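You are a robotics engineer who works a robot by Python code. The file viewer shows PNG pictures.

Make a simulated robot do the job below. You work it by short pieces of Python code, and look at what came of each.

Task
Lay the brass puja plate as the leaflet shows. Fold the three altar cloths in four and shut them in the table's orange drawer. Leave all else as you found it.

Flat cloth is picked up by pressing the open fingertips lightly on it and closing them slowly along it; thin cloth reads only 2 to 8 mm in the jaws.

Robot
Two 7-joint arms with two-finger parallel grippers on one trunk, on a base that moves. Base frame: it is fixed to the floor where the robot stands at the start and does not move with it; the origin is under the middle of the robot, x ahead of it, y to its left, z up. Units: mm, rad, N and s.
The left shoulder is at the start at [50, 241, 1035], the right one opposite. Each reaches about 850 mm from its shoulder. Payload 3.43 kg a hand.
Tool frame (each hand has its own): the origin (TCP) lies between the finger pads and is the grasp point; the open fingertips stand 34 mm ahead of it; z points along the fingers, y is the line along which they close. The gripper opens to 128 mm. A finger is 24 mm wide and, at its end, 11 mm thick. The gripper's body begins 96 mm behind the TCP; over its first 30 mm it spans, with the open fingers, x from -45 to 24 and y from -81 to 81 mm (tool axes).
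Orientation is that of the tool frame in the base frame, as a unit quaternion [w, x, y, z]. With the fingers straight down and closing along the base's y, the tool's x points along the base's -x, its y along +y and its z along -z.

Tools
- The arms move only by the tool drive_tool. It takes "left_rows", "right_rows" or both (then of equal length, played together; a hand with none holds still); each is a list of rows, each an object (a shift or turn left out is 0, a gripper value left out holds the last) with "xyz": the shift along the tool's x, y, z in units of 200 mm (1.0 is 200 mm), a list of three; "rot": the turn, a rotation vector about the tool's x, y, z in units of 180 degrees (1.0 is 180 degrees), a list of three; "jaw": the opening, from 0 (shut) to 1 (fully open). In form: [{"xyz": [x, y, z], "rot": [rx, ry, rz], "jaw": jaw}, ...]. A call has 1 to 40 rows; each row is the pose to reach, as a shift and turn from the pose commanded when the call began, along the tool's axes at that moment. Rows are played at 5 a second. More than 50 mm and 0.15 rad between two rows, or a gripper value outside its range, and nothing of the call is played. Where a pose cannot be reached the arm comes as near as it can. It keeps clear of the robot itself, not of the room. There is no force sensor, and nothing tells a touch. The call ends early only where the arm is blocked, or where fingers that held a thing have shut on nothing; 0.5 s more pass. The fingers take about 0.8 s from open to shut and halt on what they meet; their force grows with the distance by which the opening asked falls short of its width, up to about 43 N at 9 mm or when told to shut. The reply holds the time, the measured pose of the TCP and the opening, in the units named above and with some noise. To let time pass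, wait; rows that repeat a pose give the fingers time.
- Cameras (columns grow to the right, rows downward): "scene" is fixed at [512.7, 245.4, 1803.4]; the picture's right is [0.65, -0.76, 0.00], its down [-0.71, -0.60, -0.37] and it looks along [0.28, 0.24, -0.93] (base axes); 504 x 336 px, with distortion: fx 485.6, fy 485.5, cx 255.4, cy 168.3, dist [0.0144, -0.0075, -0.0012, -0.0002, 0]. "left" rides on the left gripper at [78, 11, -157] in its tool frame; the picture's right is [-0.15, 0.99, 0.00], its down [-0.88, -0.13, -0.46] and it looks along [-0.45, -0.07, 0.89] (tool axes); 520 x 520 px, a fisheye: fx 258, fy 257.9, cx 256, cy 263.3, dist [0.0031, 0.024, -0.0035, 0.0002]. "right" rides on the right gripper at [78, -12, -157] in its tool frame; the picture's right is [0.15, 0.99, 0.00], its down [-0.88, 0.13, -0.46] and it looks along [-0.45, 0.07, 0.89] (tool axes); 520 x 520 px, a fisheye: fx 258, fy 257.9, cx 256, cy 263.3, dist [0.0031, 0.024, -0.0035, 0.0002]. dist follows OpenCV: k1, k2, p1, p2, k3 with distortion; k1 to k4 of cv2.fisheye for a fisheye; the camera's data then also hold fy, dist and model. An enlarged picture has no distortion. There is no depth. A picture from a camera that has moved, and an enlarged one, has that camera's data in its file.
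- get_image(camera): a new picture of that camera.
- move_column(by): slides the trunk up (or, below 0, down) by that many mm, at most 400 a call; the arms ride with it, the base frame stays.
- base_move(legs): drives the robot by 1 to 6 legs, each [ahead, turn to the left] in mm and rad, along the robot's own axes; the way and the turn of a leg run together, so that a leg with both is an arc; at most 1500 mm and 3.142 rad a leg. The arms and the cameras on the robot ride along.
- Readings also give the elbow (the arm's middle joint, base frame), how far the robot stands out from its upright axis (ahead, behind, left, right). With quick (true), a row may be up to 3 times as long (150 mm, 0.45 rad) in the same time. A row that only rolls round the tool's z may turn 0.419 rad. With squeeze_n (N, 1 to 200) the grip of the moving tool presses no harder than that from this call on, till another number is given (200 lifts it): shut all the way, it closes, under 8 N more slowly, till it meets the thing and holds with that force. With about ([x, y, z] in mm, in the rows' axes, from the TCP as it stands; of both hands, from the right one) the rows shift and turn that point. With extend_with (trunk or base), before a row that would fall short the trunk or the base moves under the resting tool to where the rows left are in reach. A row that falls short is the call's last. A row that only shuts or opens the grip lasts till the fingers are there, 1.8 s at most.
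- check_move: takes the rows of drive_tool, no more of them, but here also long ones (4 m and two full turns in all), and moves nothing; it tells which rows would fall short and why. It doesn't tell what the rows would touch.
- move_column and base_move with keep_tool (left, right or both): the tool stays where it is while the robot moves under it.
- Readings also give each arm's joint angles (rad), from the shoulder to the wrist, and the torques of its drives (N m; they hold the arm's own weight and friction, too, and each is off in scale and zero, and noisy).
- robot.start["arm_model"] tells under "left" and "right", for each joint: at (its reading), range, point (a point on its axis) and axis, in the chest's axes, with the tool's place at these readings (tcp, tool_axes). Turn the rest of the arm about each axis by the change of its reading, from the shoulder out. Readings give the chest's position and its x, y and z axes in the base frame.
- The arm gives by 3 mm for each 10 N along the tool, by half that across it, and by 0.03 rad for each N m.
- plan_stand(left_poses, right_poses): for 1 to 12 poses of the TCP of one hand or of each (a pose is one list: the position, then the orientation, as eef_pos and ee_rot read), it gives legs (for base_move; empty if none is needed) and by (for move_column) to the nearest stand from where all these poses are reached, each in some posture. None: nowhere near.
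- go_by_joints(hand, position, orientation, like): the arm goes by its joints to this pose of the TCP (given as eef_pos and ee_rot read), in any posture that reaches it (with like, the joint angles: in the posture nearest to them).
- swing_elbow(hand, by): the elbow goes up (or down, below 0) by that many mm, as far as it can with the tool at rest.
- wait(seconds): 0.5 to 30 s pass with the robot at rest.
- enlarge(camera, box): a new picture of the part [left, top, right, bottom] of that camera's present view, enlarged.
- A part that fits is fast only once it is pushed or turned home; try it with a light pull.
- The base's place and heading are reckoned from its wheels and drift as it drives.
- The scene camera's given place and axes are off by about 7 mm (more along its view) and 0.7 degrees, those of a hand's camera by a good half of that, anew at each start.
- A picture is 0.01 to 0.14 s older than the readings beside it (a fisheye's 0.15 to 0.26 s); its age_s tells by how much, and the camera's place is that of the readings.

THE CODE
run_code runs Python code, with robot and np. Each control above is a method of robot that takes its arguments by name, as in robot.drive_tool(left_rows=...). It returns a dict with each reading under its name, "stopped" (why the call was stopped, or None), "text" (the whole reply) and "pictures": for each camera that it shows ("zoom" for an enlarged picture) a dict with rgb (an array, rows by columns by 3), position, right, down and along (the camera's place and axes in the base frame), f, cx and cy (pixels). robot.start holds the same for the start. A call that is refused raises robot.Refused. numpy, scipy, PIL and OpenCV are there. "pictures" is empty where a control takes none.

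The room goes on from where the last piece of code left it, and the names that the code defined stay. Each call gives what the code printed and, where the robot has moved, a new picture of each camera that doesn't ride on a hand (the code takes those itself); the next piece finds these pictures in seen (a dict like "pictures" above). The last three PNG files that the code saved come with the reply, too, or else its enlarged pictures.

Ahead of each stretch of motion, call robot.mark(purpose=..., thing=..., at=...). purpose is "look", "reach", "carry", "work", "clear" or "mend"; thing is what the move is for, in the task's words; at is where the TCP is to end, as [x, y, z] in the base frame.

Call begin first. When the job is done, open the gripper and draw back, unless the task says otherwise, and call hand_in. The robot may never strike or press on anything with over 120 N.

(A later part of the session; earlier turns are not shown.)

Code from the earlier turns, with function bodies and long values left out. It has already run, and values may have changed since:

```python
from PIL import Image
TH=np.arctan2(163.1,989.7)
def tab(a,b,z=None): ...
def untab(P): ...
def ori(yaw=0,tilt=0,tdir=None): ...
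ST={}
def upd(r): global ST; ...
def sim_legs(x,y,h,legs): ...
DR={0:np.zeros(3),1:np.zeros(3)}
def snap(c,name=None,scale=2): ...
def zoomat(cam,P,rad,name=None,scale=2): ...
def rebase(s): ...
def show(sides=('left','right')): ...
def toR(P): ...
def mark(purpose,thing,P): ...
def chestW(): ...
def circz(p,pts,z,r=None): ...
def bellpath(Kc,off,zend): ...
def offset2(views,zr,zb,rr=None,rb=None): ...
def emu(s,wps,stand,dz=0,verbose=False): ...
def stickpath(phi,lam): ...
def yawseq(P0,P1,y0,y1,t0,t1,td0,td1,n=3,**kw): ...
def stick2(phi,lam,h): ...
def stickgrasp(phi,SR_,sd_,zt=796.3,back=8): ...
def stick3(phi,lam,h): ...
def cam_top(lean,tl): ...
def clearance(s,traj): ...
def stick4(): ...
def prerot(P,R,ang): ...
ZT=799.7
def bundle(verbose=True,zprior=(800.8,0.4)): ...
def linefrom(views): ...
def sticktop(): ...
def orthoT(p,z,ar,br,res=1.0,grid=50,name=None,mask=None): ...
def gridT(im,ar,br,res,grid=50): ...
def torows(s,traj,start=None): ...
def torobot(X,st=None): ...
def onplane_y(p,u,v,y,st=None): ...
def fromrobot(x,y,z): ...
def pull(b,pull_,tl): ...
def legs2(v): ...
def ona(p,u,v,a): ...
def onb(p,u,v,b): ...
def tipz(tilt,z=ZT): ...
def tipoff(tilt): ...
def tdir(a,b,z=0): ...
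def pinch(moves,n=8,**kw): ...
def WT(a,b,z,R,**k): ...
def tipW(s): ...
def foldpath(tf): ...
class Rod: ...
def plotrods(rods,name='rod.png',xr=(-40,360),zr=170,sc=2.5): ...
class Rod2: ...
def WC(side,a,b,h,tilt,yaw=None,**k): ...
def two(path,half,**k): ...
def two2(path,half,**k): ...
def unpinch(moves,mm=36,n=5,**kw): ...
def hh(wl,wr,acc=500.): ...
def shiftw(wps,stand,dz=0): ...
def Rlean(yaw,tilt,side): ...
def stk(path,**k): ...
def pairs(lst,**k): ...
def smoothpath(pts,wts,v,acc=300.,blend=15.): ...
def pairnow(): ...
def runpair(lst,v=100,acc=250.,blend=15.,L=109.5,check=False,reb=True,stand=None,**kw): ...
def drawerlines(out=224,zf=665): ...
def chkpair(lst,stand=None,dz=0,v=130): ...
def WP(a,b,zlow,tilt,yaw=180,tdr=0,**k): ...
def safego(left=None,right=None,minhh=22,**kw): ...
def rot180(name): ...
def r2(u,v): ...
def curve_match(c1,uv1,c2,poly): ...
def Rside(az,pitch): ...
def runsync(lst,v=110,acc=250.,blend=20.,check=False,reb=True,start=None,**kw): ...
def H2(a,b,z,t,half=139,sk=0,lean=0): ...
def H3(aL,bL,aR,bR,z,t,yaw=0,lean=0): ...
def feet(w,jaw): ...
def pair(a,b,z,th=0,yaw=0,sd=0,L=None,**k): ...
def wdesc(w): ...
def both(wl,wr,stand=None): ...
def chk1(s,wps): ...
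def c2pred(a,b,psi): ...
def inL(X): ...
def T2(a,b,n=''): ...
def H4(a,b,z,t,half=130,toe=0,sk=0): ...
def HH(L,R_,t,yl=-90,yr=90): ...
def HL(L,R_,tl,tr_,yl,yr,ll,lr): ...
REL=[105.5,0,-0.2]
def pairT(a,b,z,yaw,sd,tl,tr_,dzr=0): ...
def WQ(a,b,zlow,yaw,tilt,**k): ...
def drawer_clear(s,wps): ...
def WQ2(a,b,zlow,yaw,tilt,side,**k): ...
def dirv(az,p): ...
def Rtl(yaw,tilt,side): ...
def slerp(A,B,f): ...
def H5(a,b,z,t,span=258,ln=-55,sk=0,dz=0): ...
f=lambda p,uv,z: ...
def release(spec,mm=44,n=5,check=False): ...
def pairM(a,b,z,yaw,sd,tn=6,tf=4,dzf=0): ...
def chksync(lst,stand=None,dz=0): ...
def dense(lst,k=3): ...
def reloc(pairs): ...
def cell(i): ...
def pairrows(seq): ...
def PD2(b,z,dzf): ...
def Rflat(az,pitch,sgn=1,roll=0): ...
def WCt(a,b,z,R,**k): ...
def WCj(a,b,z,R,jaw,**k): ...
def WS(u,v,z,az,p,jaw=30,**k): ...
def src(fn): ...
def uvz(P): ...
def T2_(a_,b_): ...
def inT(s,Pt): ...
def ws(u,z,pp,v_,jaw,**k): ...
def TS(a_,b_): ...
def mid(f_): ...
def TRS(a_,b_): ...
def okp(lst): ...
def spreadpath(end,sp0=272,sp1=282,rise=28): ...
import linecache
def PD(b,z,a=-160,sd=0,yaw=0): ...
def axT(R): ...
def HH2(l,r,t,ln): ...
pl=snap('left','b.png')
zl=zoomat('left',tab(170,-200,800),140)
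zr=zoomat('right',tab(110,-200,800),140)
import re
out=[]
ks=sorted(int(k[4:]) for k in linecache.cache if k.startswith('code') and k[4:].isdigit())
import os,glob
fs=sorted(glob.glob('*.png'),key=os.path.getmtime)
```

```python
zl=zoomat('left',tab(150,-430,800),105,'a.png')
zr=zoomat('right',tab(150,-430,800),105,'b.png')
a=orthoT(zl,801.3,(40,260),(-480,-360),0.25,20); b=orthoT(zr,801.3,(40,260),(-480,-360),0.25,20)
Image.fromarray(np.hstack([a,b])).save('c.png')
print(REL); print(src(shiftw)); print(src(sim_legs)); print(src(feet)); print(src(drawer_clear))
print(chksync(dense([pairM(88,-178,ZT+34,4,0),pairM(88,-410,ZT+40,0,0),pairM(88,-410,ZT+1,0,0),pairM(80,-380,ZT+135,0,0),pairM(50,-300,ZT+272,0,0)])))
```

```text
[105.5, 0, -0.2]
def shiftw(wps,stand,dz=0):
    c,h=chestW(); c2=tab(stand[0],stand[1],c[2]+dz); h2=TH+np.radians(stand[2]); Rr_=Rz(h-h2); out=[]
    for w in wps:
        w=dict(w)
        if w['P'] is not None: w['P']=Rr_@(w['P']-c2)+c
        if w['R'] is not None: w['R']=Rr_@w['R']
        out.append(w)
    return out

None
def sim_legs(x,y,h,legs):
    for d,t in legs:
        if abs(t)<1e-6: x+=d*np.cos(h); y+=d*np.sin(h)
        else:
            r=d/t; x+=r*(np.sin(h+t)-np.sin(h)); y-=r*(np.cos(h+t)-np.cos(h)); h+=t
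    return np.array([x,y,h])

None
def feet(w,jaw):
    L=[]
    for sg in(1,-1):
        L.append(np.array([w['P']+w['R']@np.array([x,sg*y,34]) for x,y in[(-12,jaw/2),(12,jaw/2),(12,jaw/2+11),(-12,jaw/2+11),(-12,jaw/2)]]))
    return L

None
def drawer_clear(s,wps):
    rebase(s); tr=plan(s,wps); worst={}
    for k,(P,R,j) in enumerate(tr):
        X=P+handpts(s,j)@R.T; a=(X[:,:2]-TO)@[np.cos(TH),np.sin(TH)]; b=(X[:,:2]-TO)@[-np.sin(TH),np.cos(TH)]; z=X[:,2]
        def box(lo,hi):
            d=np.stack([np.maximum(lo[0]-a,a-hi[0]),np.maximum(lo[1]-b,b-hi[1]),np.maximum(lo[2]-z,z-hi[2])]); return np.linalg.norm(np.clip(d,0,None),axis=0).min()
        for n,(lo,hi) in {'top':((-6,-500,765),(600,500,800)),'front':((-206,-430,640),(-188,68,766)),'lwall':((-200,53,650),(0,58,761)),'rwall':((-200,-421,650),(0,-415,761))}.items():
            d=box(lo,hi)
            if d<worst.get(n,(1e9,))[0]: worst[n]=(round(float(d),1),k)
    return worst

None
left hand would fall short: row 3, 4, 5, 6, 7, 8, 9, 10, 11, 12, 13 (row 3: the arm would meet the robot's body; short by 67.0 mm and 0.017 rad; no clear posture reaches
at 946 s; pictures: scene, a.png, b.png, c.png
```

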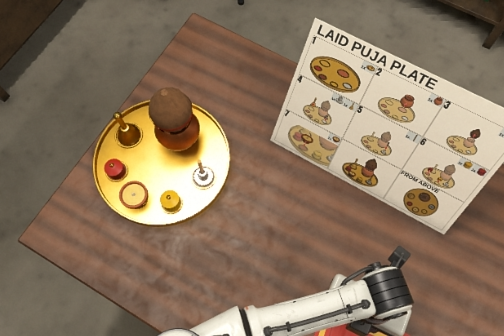

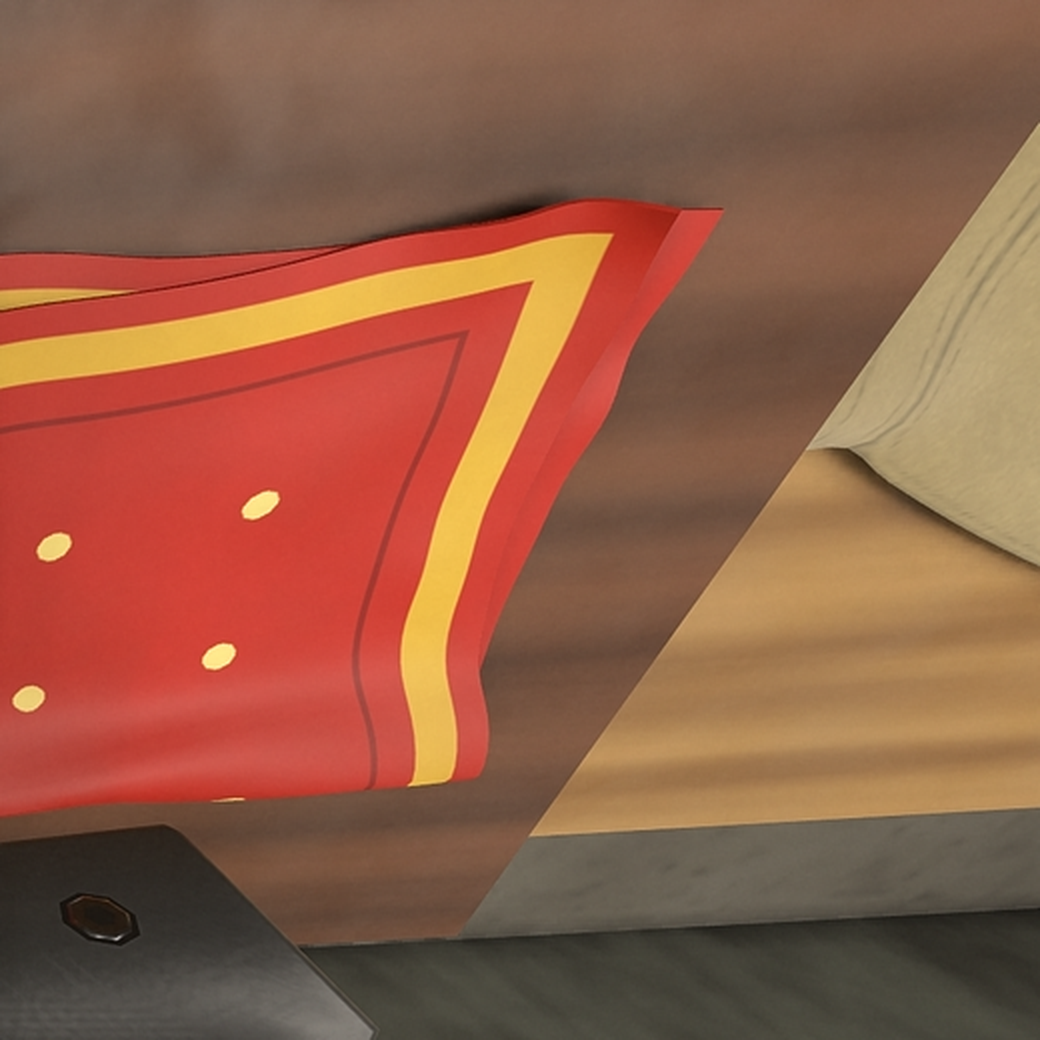

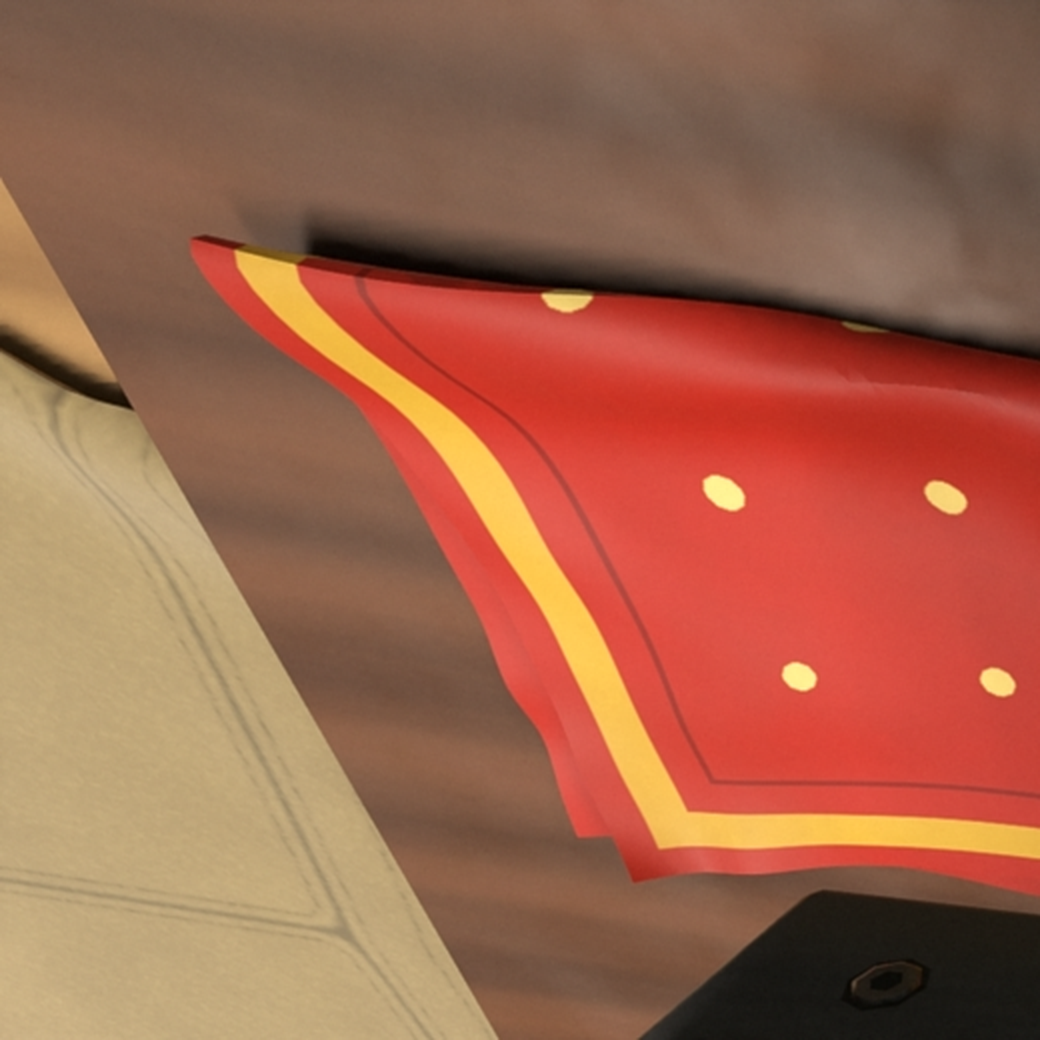

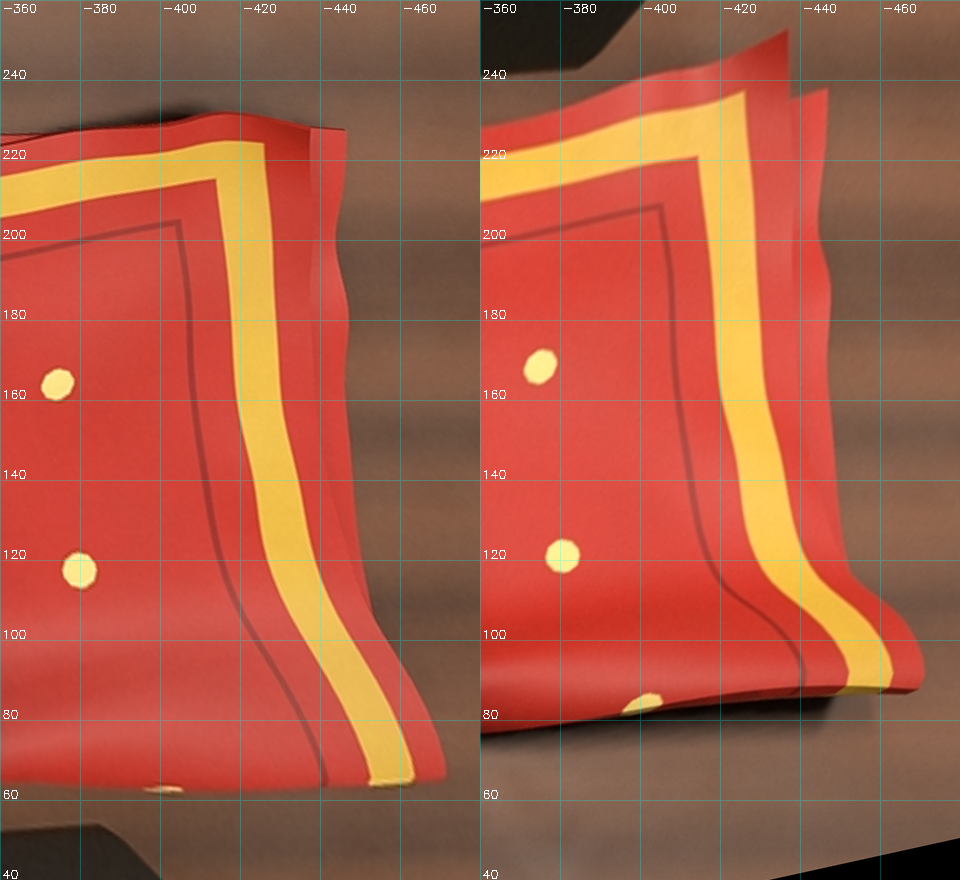

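```python
def pairN(a,b,z,yaw=0,sd=0,tn=6,tf=4,dzf=0):
    n,Rn,f_,Rf=pairT(a,b,z,yaw,sd,tn,tf,dzf); return (n,Rn,f_,Rf)
def PN(b,z,a=-160,sd=0,yaw=0): return pairN(a,b,z,yaw,sd,3,6)
E1=pairN(92,-417,ZT+36,4.3,0)
wl=[WT(198,-175,ZT+52,ori(200,-3,0)),WT(165,-215,ZT+60,ori(-90,0,0)),WT(100,-290,ZT+55,ori(-10,5,0),jaw=44),WT(*E1[0],E1[1])]
wr=[WT(80,-250,ZT+55,ori(0,6,0)),WT(90,-360,ZT+60,ori(-40,3,0)),WT(170,-430,ZT+60,ori(-120,0,0)),WT(*E1[2],E1[3],jaw=55)]
print(chk1('left',wl),'|',chk1('right',wr))
def seq(pre_l,pre_r,lst,lay=None,st=None,dz=0):
    wl_=pre_l+[WT(*x[0],x[1]) for x in lst]; wr_=pre_r+[WT(*x[2],x[3]) for x in lst]
    if lay: wl_+=shiftw([WT(*x[0],x[1]) for x in lay],st,dz); wr_+=shiftw([WT(*x[2],x[3]) for x in lay],st,dz)
    rebase('left'); rebase('right')
    t=robot.check_move(left_rows=torows('left',[(w['P'],w['R'],0) for w in wl_]),right_rows=torows('right',[(w['P'],w['R'],0) for w in wr_]))['text']
    return ' | '.join(l[:230] for l in t.split('\n'))
upN=[pairN(92,-417,ZT+1.5,4.3),pairN(88,-400,ZT+70,3),pairN(80,-350,ZT+135,2),pairN(50,-300,ZT+272,0),pairN(25,-260,ZT+305,0)]
print(seq(wl,wr,upN))
```

```text
short: row 17, 18, 19, 20, 21, 22, 23, 24, 25, 26, 27, 28 (row 17: the arm would meet the other arm; short by 7.0 mm an /28 | ok
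left hand would fall short: row 4, 5, 6 (row 4: the arm would meet the robot's body; short by 51.0 mm and 0.105 rad; the last pose is in reach with the trunk moved by -100.0 mm; with extend_with the robot looks for a place from wh
at 946 s; pictures: scene
```

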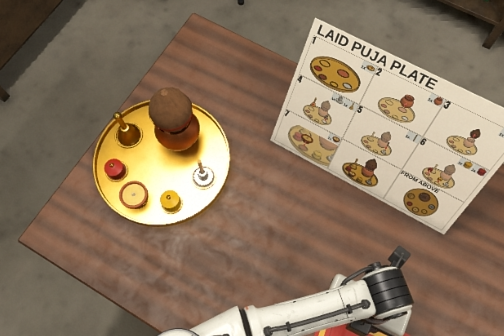

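View /workdir/runs/start0/L54.png

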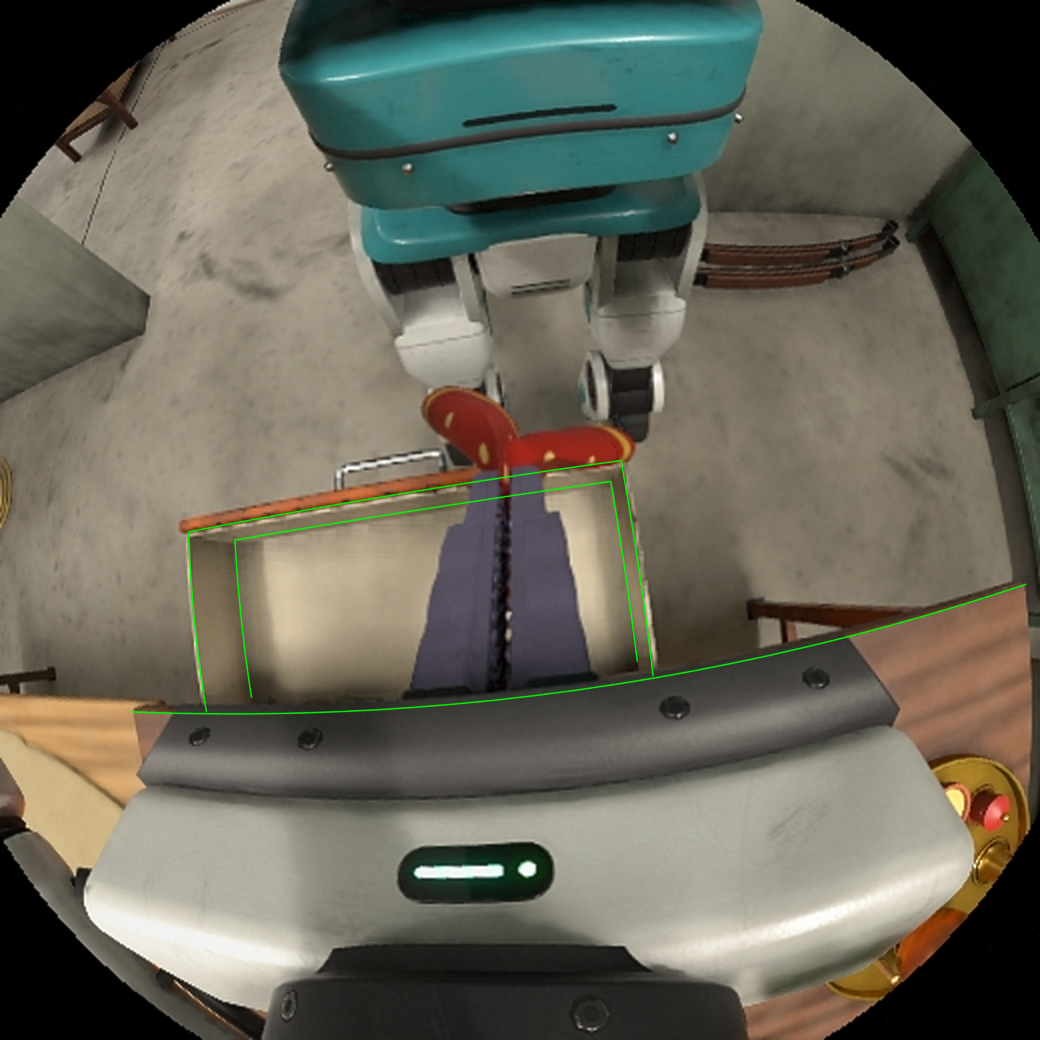

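View /workdir/runs/start0/L55.png

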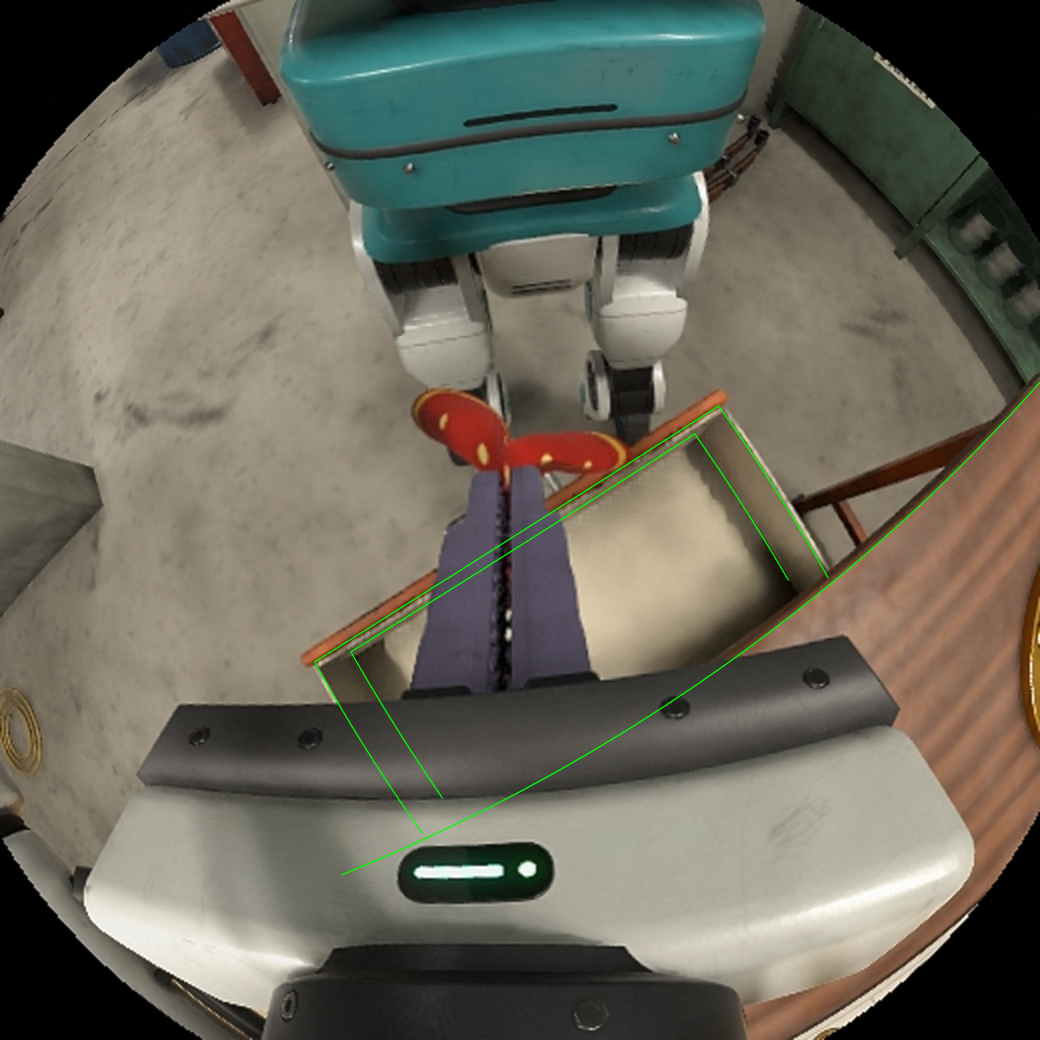

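```python
print(robot.start['text'][:1500])
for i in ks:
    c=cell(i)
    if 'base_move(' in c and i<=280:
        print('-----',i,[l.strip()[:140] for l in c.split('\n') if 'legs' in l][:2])
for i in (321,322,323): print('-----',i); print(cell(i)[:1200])
```

```text
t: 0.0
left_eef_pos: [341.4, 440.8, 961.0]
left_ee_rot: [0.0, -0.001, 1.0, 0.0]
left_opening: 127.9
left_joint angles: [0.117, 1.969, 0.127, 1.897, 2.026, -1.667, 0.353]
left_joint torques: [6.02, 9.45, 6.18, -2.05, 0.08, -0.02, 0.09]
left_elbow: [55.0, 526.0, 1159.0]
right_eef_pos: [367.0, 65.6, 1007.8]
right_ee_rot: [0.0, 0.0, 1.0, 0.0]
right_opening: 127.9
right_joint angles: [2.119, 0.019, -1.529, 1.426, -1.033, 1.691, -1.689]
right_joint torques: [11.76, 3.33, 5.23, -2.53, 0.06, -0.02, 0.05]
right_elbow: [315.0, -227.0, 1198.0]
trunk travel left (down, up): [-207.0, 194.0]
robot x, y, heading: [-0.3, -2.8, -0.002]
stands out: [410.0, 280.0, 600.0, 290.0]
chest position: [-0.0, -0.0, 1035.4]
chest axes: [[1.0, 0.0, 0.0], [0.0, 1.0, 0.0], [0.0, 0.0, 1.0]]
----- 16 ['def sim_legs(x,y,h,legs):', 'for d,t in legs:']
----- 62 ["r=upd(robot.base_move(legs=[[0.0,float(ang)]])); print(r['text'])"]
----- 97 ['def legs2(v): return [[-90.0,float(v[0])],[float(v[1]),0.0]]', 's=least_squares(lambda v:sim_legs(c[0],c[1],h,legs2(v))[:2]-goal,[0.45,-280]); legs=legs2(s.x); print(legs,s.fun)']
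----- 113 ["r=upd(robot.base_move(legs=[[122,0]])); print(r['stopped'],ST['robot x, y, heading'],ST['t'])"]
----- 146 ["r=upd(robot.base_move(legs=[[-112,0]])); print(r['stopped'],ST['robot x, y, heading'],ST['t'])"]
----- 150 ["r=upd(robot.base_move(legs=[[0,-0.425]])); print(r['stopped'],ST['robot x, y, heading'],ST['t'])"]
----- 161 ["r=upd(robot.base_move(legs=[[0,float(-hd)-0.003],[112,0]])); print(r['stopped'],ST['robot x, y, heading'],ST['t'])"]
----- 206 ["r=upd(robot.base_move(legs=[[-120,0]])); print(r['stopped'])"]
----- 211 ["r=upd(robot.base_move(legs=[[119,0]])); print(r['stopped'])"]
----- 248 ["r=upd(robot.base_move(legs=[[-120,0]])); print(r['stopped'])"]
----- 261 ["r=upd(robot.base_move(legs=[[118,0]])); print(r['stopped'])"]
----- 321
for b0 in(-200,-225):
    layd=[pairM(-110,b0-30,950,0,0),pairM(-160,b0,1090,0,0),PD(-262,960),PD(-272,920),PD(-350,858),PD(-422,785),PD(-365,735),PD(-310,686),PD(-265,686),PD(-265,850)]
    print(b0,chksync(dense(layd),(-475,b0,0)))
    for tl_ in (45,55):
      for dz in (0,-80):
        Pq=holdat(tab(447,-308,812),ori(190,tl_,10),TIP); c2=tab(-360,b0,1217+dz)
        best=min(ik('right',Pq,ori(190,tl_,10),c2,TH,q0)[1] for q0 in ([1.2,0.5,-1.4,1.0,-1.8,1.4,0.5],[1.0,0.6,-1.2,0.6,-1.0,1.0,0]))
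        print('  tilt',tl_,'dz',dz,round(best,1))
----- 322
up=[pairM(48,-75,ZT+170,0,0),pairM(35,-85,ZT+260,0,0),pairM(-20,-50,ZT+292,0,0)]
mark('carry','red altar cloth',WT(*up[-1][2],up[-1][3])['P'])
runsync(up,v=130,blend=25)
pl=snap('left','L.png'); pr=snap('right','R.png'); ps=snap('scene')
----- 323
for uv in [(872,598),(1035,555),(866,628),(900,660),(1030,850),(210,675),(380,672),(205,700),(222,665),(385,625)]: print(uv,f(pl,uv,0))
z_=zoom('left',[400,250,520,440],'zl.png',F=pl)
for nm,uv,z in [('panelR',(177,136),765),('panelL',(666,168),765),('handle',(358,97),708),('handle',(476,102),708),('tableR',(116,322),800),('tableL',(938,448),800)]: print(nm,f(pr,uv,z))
at 946 s; pictures: none, as the robot has not moved
```

```python
upM=[pairM(92,-300,ZT+45,4.3,0),pairM(92,-417,ZT+36,4.3,0),pairM(92,-417,ZT+1,4.3,0),pairM(88,-400,ZT+70,3,0),pairM(80,-350,ZT+135,2,0),pairM(50,-310,ZT+272,0,0),pairM(25,-310,ZT+305,0,0)]
for st in [(-365,-224,-6),(-365,-224,-10),(-385,-222,-12),(-385,-222,-16),(-400,-219,-16),(-400,-219,-20),(-420,-215,-24),(-385,-260,-10)]:
    print(st,chksync(dense(upM,2),st))
layM=[PD(-330,1095,a=-150),PD(-370,1030,a=-153),PD(-373,950,a=-153),PD(-340,927,a=-153),PD(-245,916),PD(-185,882),PD(-135,825),PD(-127,773),PD(-180,722),PD(-220,668),PD(-245,668),PD(-245,880)]
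for st in [(-475,-215,0),(-475,-212,-6),(-475,-208,-10),(-475,-200,-14),(-475,-195,-18)]:
    print(st,chksync(dense(layM,2),st))
```

```text
(-365, -224, -6) left hand would fall short: row 2, 3, 4, 5, 6, 7, 8, 9 (row 2: the arm is stretched; short by 32.0 mm and 0.0 rad; another posture of the arm reaches the last pose; with 
(-365, -224, -10) left hand would fall short: row 3, 4, 5, 6, 7, 8 (row 3: the arm is stretched; short by 59.0 mm and 0.0 rad; another posture of the arm reaches the last pose; with extend
(-385, -222, -12) left hand would fall short: row 2, 3, 4, 5, 6, 7, 8 (row 2: the arm would meet the robot's body; short by 12.0 mm and 0.0 rad; another posture of the arm reaches the last
(-385, -222, -16) left hand would fall short: row 3, 4, 5, 6, 7 (row 3: the arm would meet the robot's body; short by 41.0 mm and 0.0 rad; another posture of the arm reaches the last pose;
(-400, -219, -16) left hand would fall short: row 2, 3, 4, 5, 6, 7, 8 (row 2: the arm is stretched; short by 6.0 mm and 0.0 rad; another posture of the arm reaches the last pose; with exte
(-400, -219, -20) left hand would fall short: row 3, 4, 5, 6, 7 (row 3: the arm is stretched; short by 36.0 mm and 0.0 rad; another posture of the arm reaches the last pose; with extend_wi
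(-420, -215, -24) left hand would fall short: row 3, 4, 5, 6, 7 (row 3: the arm is stretched; short by 38.0 mm and 0.0 rad; another posture of the arm reaches the last pose; with extend_wi
(-385, -260, -10) left hand would fall short: row 3, 4, 5, 6, 7 (row 3: the arm is stretched; short by 49.0 mm and 0.0 rad; another posture of the arm reaches the last pose; with extend_wi
(-475, -215, 0) left hand would fall short: row 2, 3, 4, 5 (row 2: the arm would meet the robot's body; short by 12.0 mm and 0.0 rad; the last pose is in reach with the trunk moved by -3
(-475, -212, -6) every row is in reach
(-475, -208, -10) every row is in reach
(-475, -200, -14) every row is in reach
(-475, -195, -18) every row is in reach
at 946 s; pictures: scene
```

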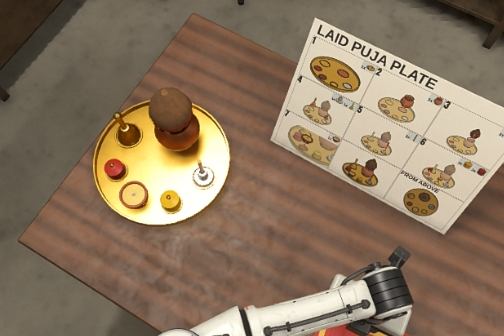

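```python
upM=[pairM(88,-300,ZT+80,4.3,0),pairM(92,-417,ZT+36,4.3,0),pairM(96,-421,ZT+1,4.3,0),pairM(88,-400,ZT+70,3,0),pairM(80,-360,ZT+135,2,0),pairM(50,-330,ZT+272,0,0),pairM(25,-340,ZT+305,0,0)]
for st in [(-365,-380,0),(-365,-410,0),(-365,-440,0),(-372,-350,-6),(-372,-380,-6),(-378,-330,-10),(-378,-360,-10),(-388,-320,-16),(-388,-350,-16)]:
    print(st,chksync(dense(upM,2),st)[:150])
for st in [(-475,-330,0),(-475,-350,0),(-475,-350,6),(-475,-380,6),(-475,-380,12),(-475,-410,12)]:
    print(st,chksync(dense(layM,2),st)[:150])
```

```text
(-365, -380, 0) left hand would fall short: row 5 (row 5: the arm would meet the robot's body; short by 10.0 mm and 0.0 rad; another posture of the arm reaches the la
(-365, -410, 0) every row is in reach
(-365, -440, 0) every row is in reach
(-372, -350, -6) every row is in reach
(-372, -380, -6) every row is in reach
(-378, -330, -10) every row is in reach
(-378, -360, -10) every row is in reach
(-388, -320, -16) every row is in reach
(-388, -350, -16) right hand would fall short: row 1 (row 1: the arm would meet the robot's body; short by 17.0 mm and 0.035 rad; another posture of the arm reaches the
(-475, -330, 0) right hand would fall short: row 13, 14, 15, 16 (row 13: the arm would meet the robot's body; short by 38.0 mm and 0.0 rad; another posture of the arm
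(-475, -350, 0) right hand would fall short: row 12, 13, 14, 15, 16, 17, 18 (row 12: the arm would meet the robot's body; short by 29.0 mm and 0.0 rad; another postur
(-475, -350, 6) right hand would fall short: row 13, 14, 15, 16 (row 13: the arm would meet the robot's body; short by 19.0 mm and 0.0 rad; another posture of the arm
(-475, -380, 6) right hand would fall short: row 12, 13, 14, 15, 16, 17 (row 12: the arm would meet the robot's body; short by 26.0 mm and 0.0 rad; another posture of
(-475, -380, 12) right hand would fall short: row 13, 14, 15 (row 13: the arm would meet the robot's body; short by 10.0 mm and 0.0 rad; another posture of the arm rea
(-475, -410, 12) right hand would fall short: row 12, 13, 14, 15, 16, 17 (row 12: the arm would meet the robot's body; short by 18.0 mm and 0.0 rad; another posture of
at 946 s; pictures: scene
```

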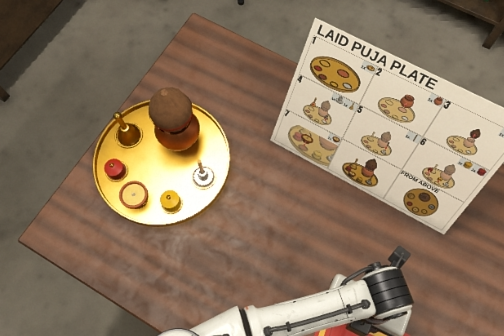

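```python
for st in [(-478,-335,10),(-478,-338,14),(-480,-342,18),(-495,-322,-2),(-495,-330,4),(-495,-335,10),(-510,-318,-4),(-510,-328,3),(-510,-335,10)]:
    print(st,chksync(dense(layM,2),st)[:130])
from scipy.optimize import least_squares
c0,h0=chestW(); ct=untab(c0); print(ct,np.degrees(h0-TH))
for goal in [(-380,-335,-10)]:
  for d1,t1 in ((-160,0.45),(-160,0.6),(-175,0.5)):
    fn=lambda v:[[d1,t1],[0,v[0]],[v[1],v[2]]]
    s=least_squares(lambda v:(sim_legs(ct[0],ct[1],h0-TH,fn(v))-np.array([goal[0],goal[1],np.radians(goal[2])]))*[1,1,300],[-1.1,160,0.5]); print(np.round(fn(s.x),3).tolist(),s.fun.round(1),sim_legs(ct[0],ct[1],h0-TH,fn(s.x)[:2]).round(2))
```

```text
(-478, -335, 10) every row is in reach
(-478, -338, 14) every row is in reach
(-480, -342, 18) left hand would fall short: row 1, 2, 3, 4, 5 (row 1: the arm would meet the robot's body; short by 6.0 mm and 0.0 rad; the last p
(-495, -322, -2) right hand would fall short: row 12, 13, 14, 15, 16 (row 12: the arm would meet the robot's body; short by 10.0 mm and 0.0 rad; an
(-495, -330, 4) right hand would fall short: row 13, 14, 15 (row 13: the arm would meet the robot's body; short by 7.0 mm and 0.0 rad; another pos
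(-495, -335, 10) every row is in reach
(-510, -318, -4) right hand would fall short: row 12, 13, 14, 15, 16, 17 (row 12: the arm would meet the robot's body; short by 19.0 mm and 0.0 rad
(-510, -328, 3) right hand would fall short: row 13, 14, 15 (row 13: the arm would meet the robot's body; short by 10.0 mm and 0.0 rad; another po
(-510, -335, 10) every row is in reach
[-365.01722231 -223.68608755 1182.7       ] 0.8733323192334621
[[-160.0, 0.45], [0.0, -1.264], [159.948, 0.624]] [ 0.  0. -0.] [-519.11 -261.44   -0.8 ]
[[-160.0, 0.6], [0.0, -1.308], [150.294, 0.518]] [ 0. -0. -0.] [-514.86 -272.55   -0.69]
[[-175.0, 0.5], [0.0, -1.158], [167.335, 0.469]] [0. 0. 0.] [-532.14 -269.08   -0.64]
at 946 s; pictures: scene
```

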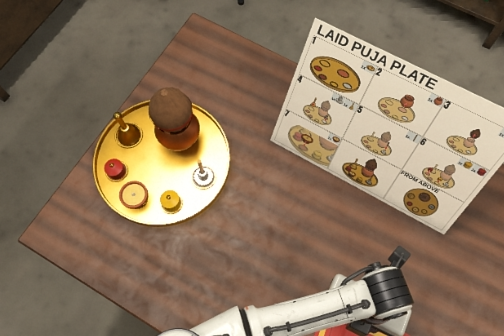

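```python
for st in [(-385,-375,-6),(-385,-360,-8),(-388,-350,-10),(-380,-365,-6)]:
    print(st,chksync(dense(upM,2),st)[:150])
for st in [(-485,-368,14),(-485,-372,17),(-485,-382,15),(-485,-385,18),(-485,-388,21)]:
    print(st,chksync(dense(layM,2),st)[:130])
for goal in [(-385,-362,-8)]:
  for d1,t1 in ((-175,0.6),(-185,0.7),(-175,0.5)):
    fn=lambda v:[[d1,t1],[0,v[0]],[v[1],v[2]]]
    s=least_squares(lambda v:(sim_legs(ct[0],ct[1],h0-TH,fn(v))-np.array([goal[0],goal[1],np.radians(goal[2])]))*[1,1,300],[-1.1,160,0.5]); print(np.round(fn(s.x),3).tolist(),s.fun.round(1),sim_legs(ct[0],ct[1],h0-TH,fn(s.x)[:2]).round(2))
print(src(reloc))
zl=zoomat('left',tab(150,-620,820),260,'a.png'); zr=zoomat('right',tab(150,-620,820),260,'b.png')
```

```text
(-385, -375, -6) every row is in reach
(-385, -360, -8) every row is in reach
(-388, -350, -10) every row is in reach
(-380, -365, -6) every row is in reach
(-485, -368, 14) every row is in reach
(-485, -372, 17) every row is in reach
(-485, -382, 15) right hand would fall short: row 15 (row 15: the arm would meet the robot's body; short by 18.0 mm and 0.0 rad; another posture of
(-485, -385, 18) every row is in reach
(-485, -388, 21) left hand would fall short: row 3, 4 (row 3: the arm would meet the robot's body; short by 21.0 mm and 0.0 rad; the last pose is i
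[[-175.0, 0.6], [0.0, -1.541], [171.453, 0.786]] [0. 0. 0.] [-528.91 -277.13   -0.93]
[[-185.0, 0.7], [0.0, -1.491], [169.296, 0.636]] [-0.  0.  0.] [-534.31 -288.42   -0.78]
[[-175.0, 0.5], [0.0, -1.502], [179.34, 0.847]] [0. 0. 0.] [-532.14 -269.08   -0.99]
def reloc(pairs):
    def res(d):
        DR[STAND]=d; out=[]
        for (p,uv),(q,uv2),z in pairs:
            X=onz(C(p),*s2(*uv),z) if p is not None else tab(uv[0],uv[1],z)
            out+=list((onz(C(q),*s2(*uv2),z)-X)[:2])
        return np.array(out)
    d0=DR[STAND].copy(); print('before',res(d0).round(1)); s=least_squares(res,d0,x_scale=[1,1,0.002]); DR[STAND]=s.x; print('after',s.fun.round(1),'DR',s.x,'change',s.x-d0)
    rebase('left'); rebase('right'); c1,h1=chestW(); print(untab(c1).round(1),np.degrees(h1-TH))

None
at 946 s; pictures: scene, a.png, b.png
```

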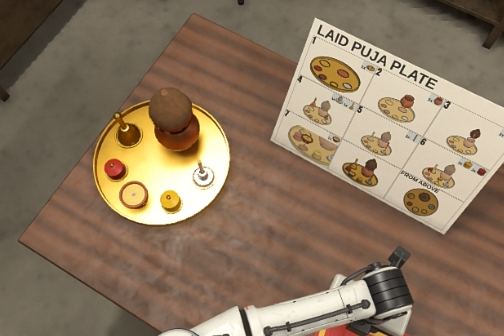

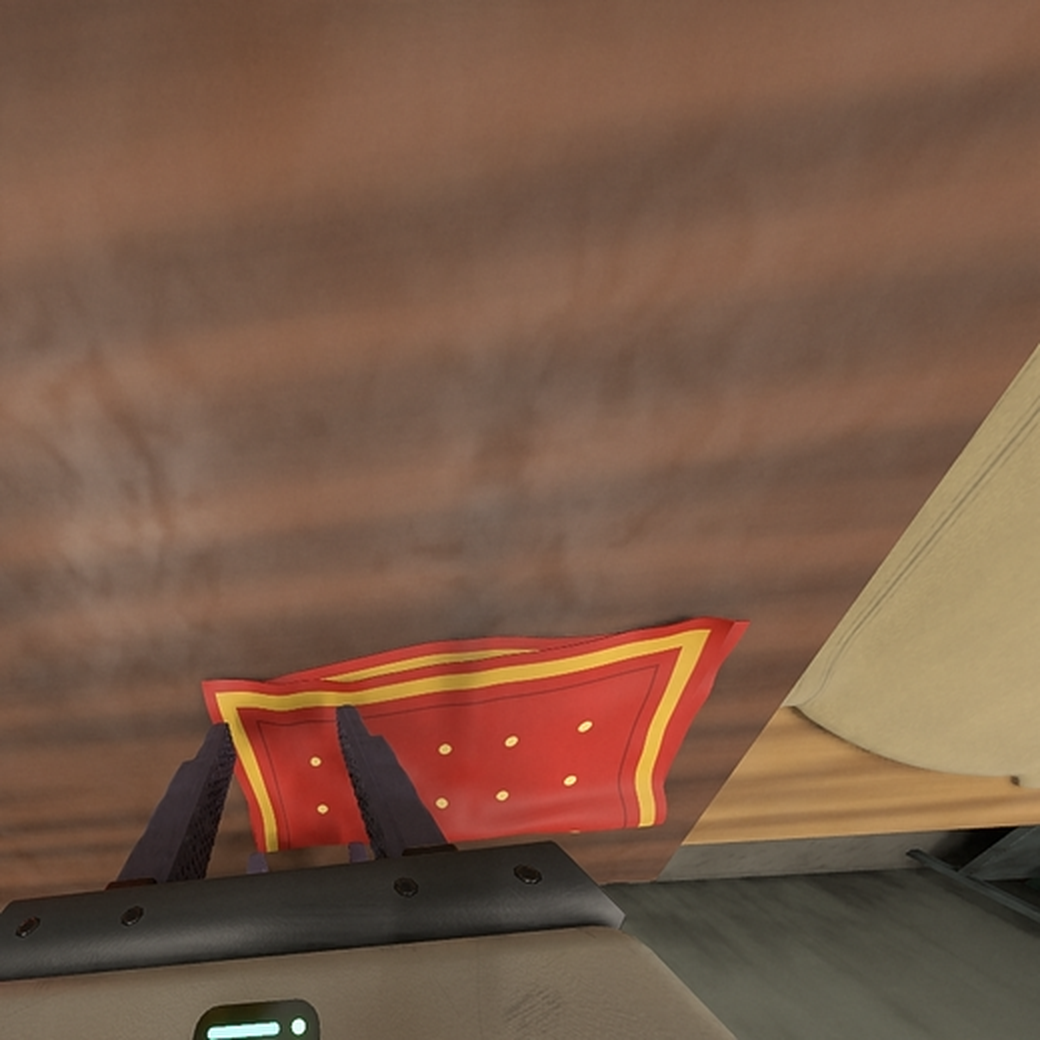

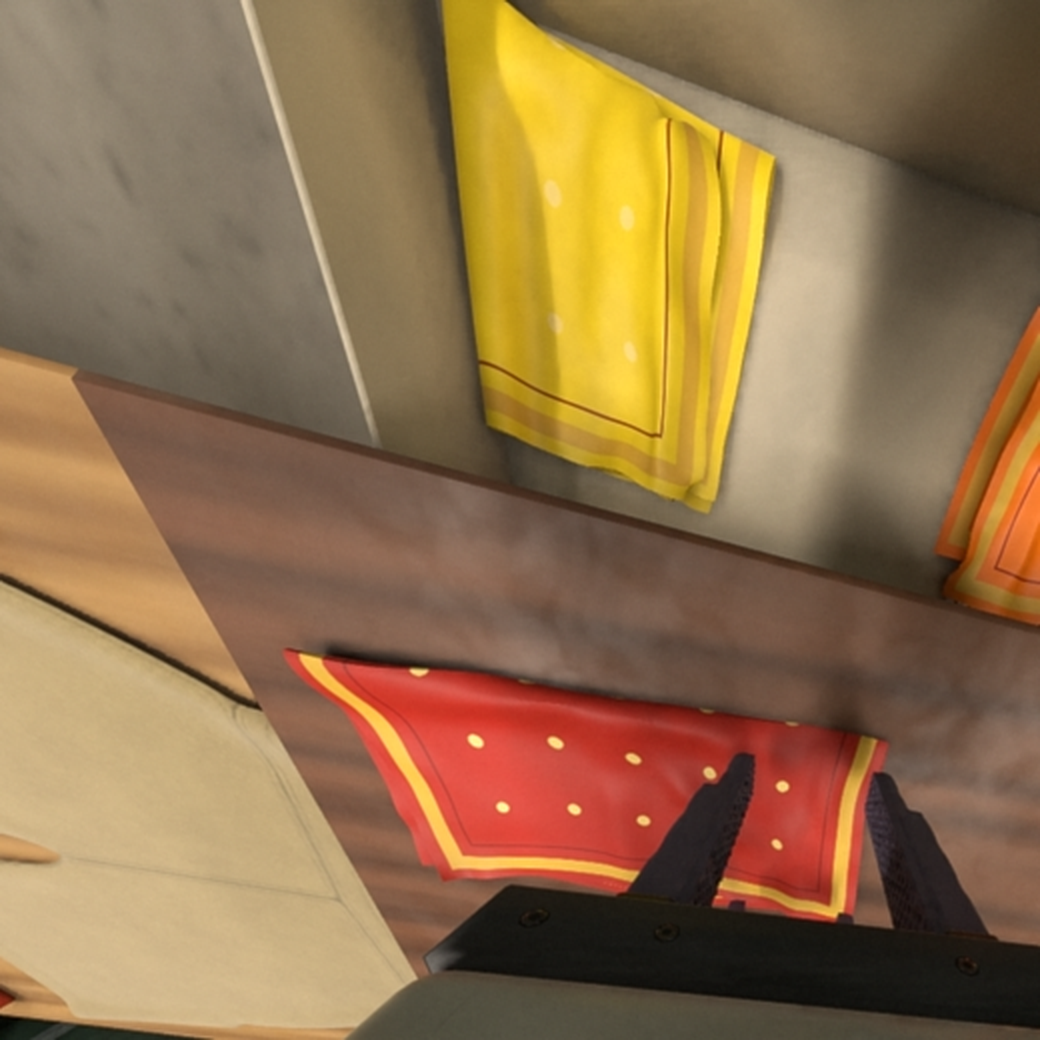

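```python
q1=pairM(88,-178,ZT+75,4,0)
wl=[WT(*q1[0],q1[1],jaw=55,v=110)]; wr=[WT(*q1[2],q1[3],jaw=45,v=110)]
mark('reach','red altar cloth',WT(*pairM(92,-417,ZT+36,4.3,0)[2],q1[3])['P'])
r=safego(left=wl,right=wr,acc=300.)
refl=snap('left'); refr=snap('right','r.png')
refzl=zoomat('left',tab(150,-370,800),130,'a.png'); refzr=zoomat('right',tab(-110,-400,780),150,'b.png')
```

```text
3 rows; every row is in reach
t 947.4 3 rows
left tab [ 195.7 -170.2  908.4] err [-0.  -0.3  0. ] rot err 0.006 open 55.4 q [1.45, 0.09, -1.47, 0.91, 1.47, -1.62, -2.27] elb [   4.   27. 1147.]
right tab [  84.7 -178.   908.7] err [-0.2 -0.3 -0.2] rot err 0.002 open 44.6 q [1.77, 0.05, -1.93, 1.52, -1.45, 1.22, -1.77] elb [   5. -461. 1237.]
at 947 s; pictures: scene, r.png, a.png, b.png
```

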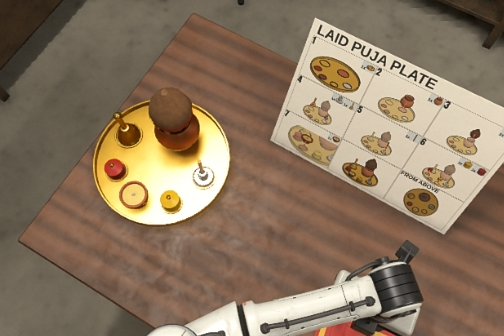

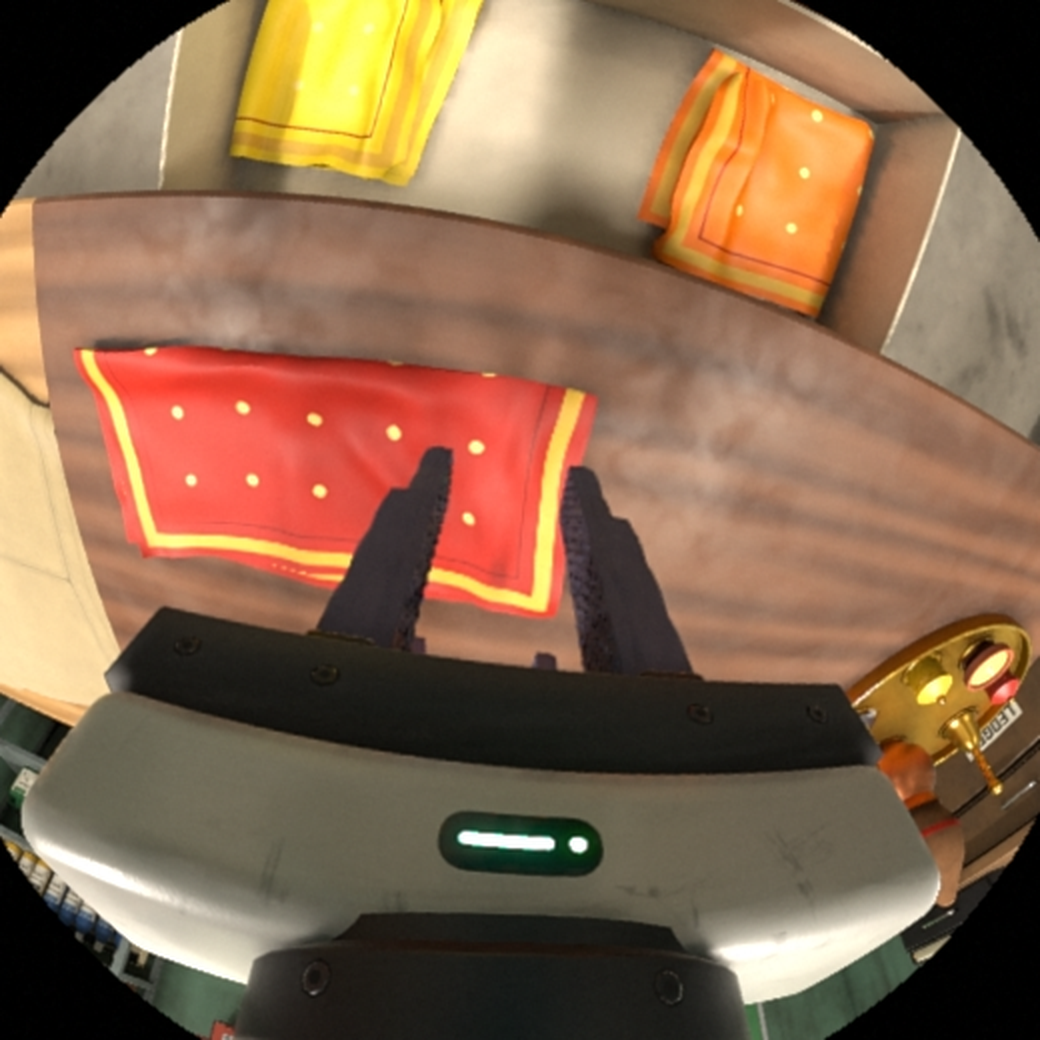

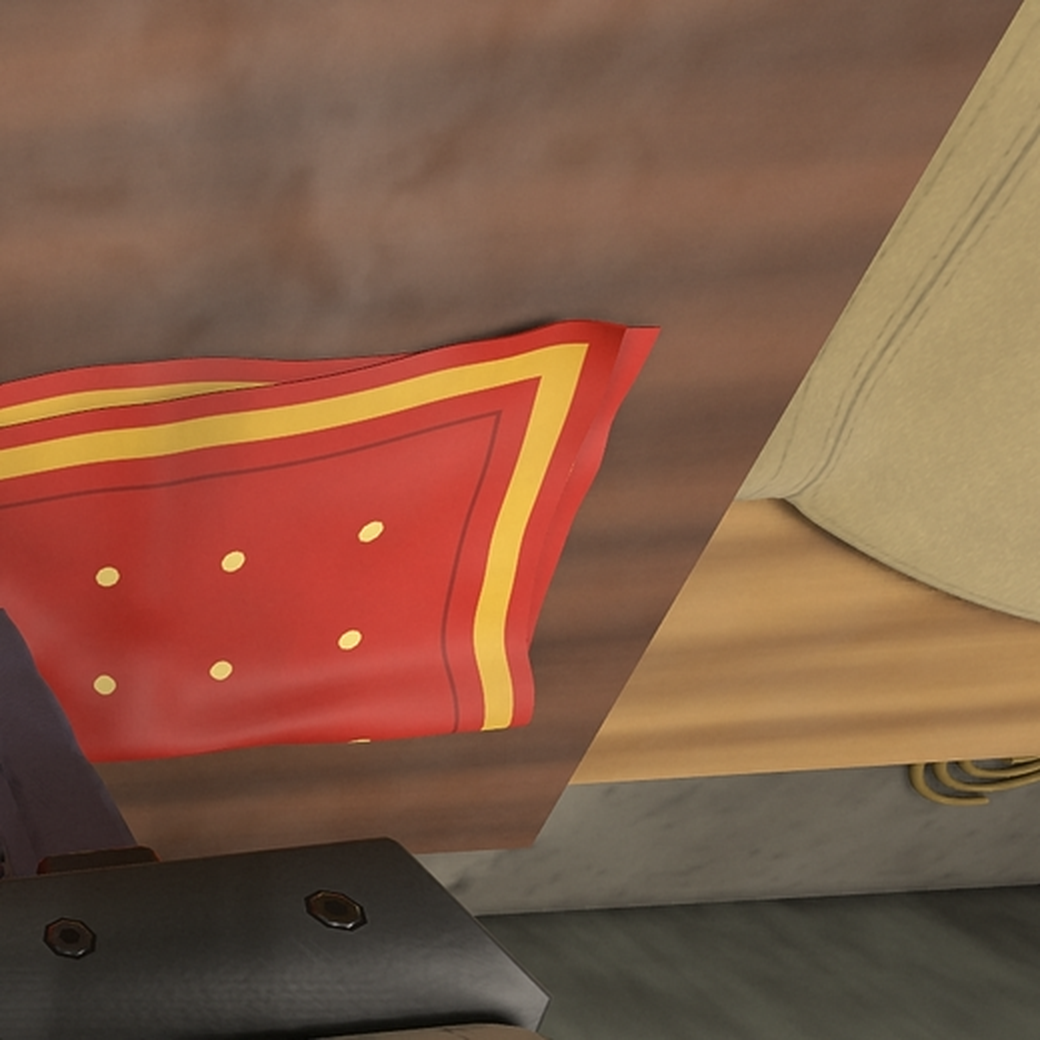

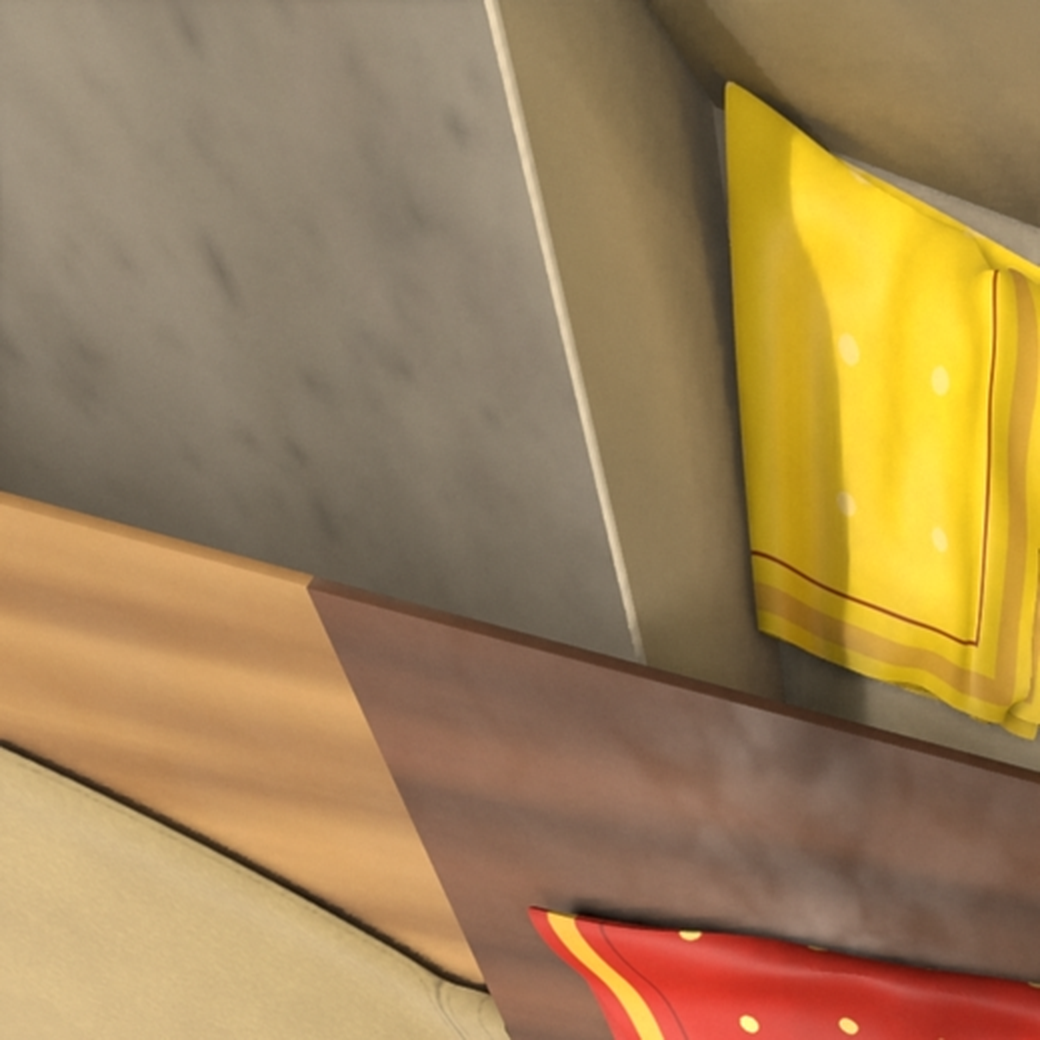

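```python
for uv in [(480,915),(1035,886),(912,775),(980,803)]: print(uv,f(refzl,uv,0))
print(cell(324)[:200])
```

```text
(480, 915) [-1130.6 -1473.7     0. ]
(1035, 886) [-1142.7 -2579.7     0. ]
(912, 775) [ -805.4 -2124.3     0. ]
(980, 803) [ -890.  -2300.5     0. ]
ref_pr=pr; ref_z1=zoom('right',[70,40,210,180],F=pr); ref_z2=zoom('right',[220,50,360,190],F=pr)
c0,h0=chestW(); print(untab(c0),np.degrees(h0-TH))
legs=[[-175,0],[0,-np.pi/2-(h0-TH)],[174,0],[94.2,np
at 947 s; pictures: none, as the robot has not moved
```

```python
c0,h0=chestW(); ct=untab(c0); goal=(-386,-360,-8)
fn=lambda v:[[-185,0.7],[0,float(v[0])],[float(v[1]),float(v[2])]]
s=least_squares(lambda v:(sim_legs(ct[0],ct[1],h0-TH,fn(v))-np.array([goal[0],goal[1],np.radians(goal[2])]))*[1,1,300],[-1.4,160,0.6]); legs=fn(s.x); print(legs)
mark('reach','red altar cloth',WT(*pairM(92,-417,ZT+36,4.3,0)[2],q1[3])['P'])
r=upd(robot.base_move(legs=legs)); print(r['stopped'],ST['t'])
STAND=16; DR[16]=DR[15].copy(); rebase('left'); rebase('right'); c1,h1=chestW(); print(untab(c1),np.degrees(h1-TH)); show()
pl=snap('left'); pr=snap('right','r.png')
zl=zoomat('left',tab(150,-390,800),120,'a.png'); zr=zoomat('right',tab(70,-410,800),130,'b.png')
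```

```text
[[-185, 0.7], [0, -1.475273881885428], [167.25061452845037, 0.6204050172911798]]
None 954.9
[-389.00347962 -354.45045373 1182.6       ] -6.054205386900743
left tab [ 173.5 -369.5  908. ] err [0. 0. 0.] rot err 0.0 open 55.4 q [1.44, 0.09, -1.46, 0.91, 1.47, -1.62, -2.27] elb [   8. -149. 1146.]
right tab [  62.9 -363.5  908.5] err [0. 0. 0.] rot err 0.0 open 44.6 q [1.77, 0.05, -1.93, 1.52, -1.45, 1.22, -1.77] elb [ -51. -634. 1237.]
at 955 s; pictures: scene, r.png, a.png, b.png
```

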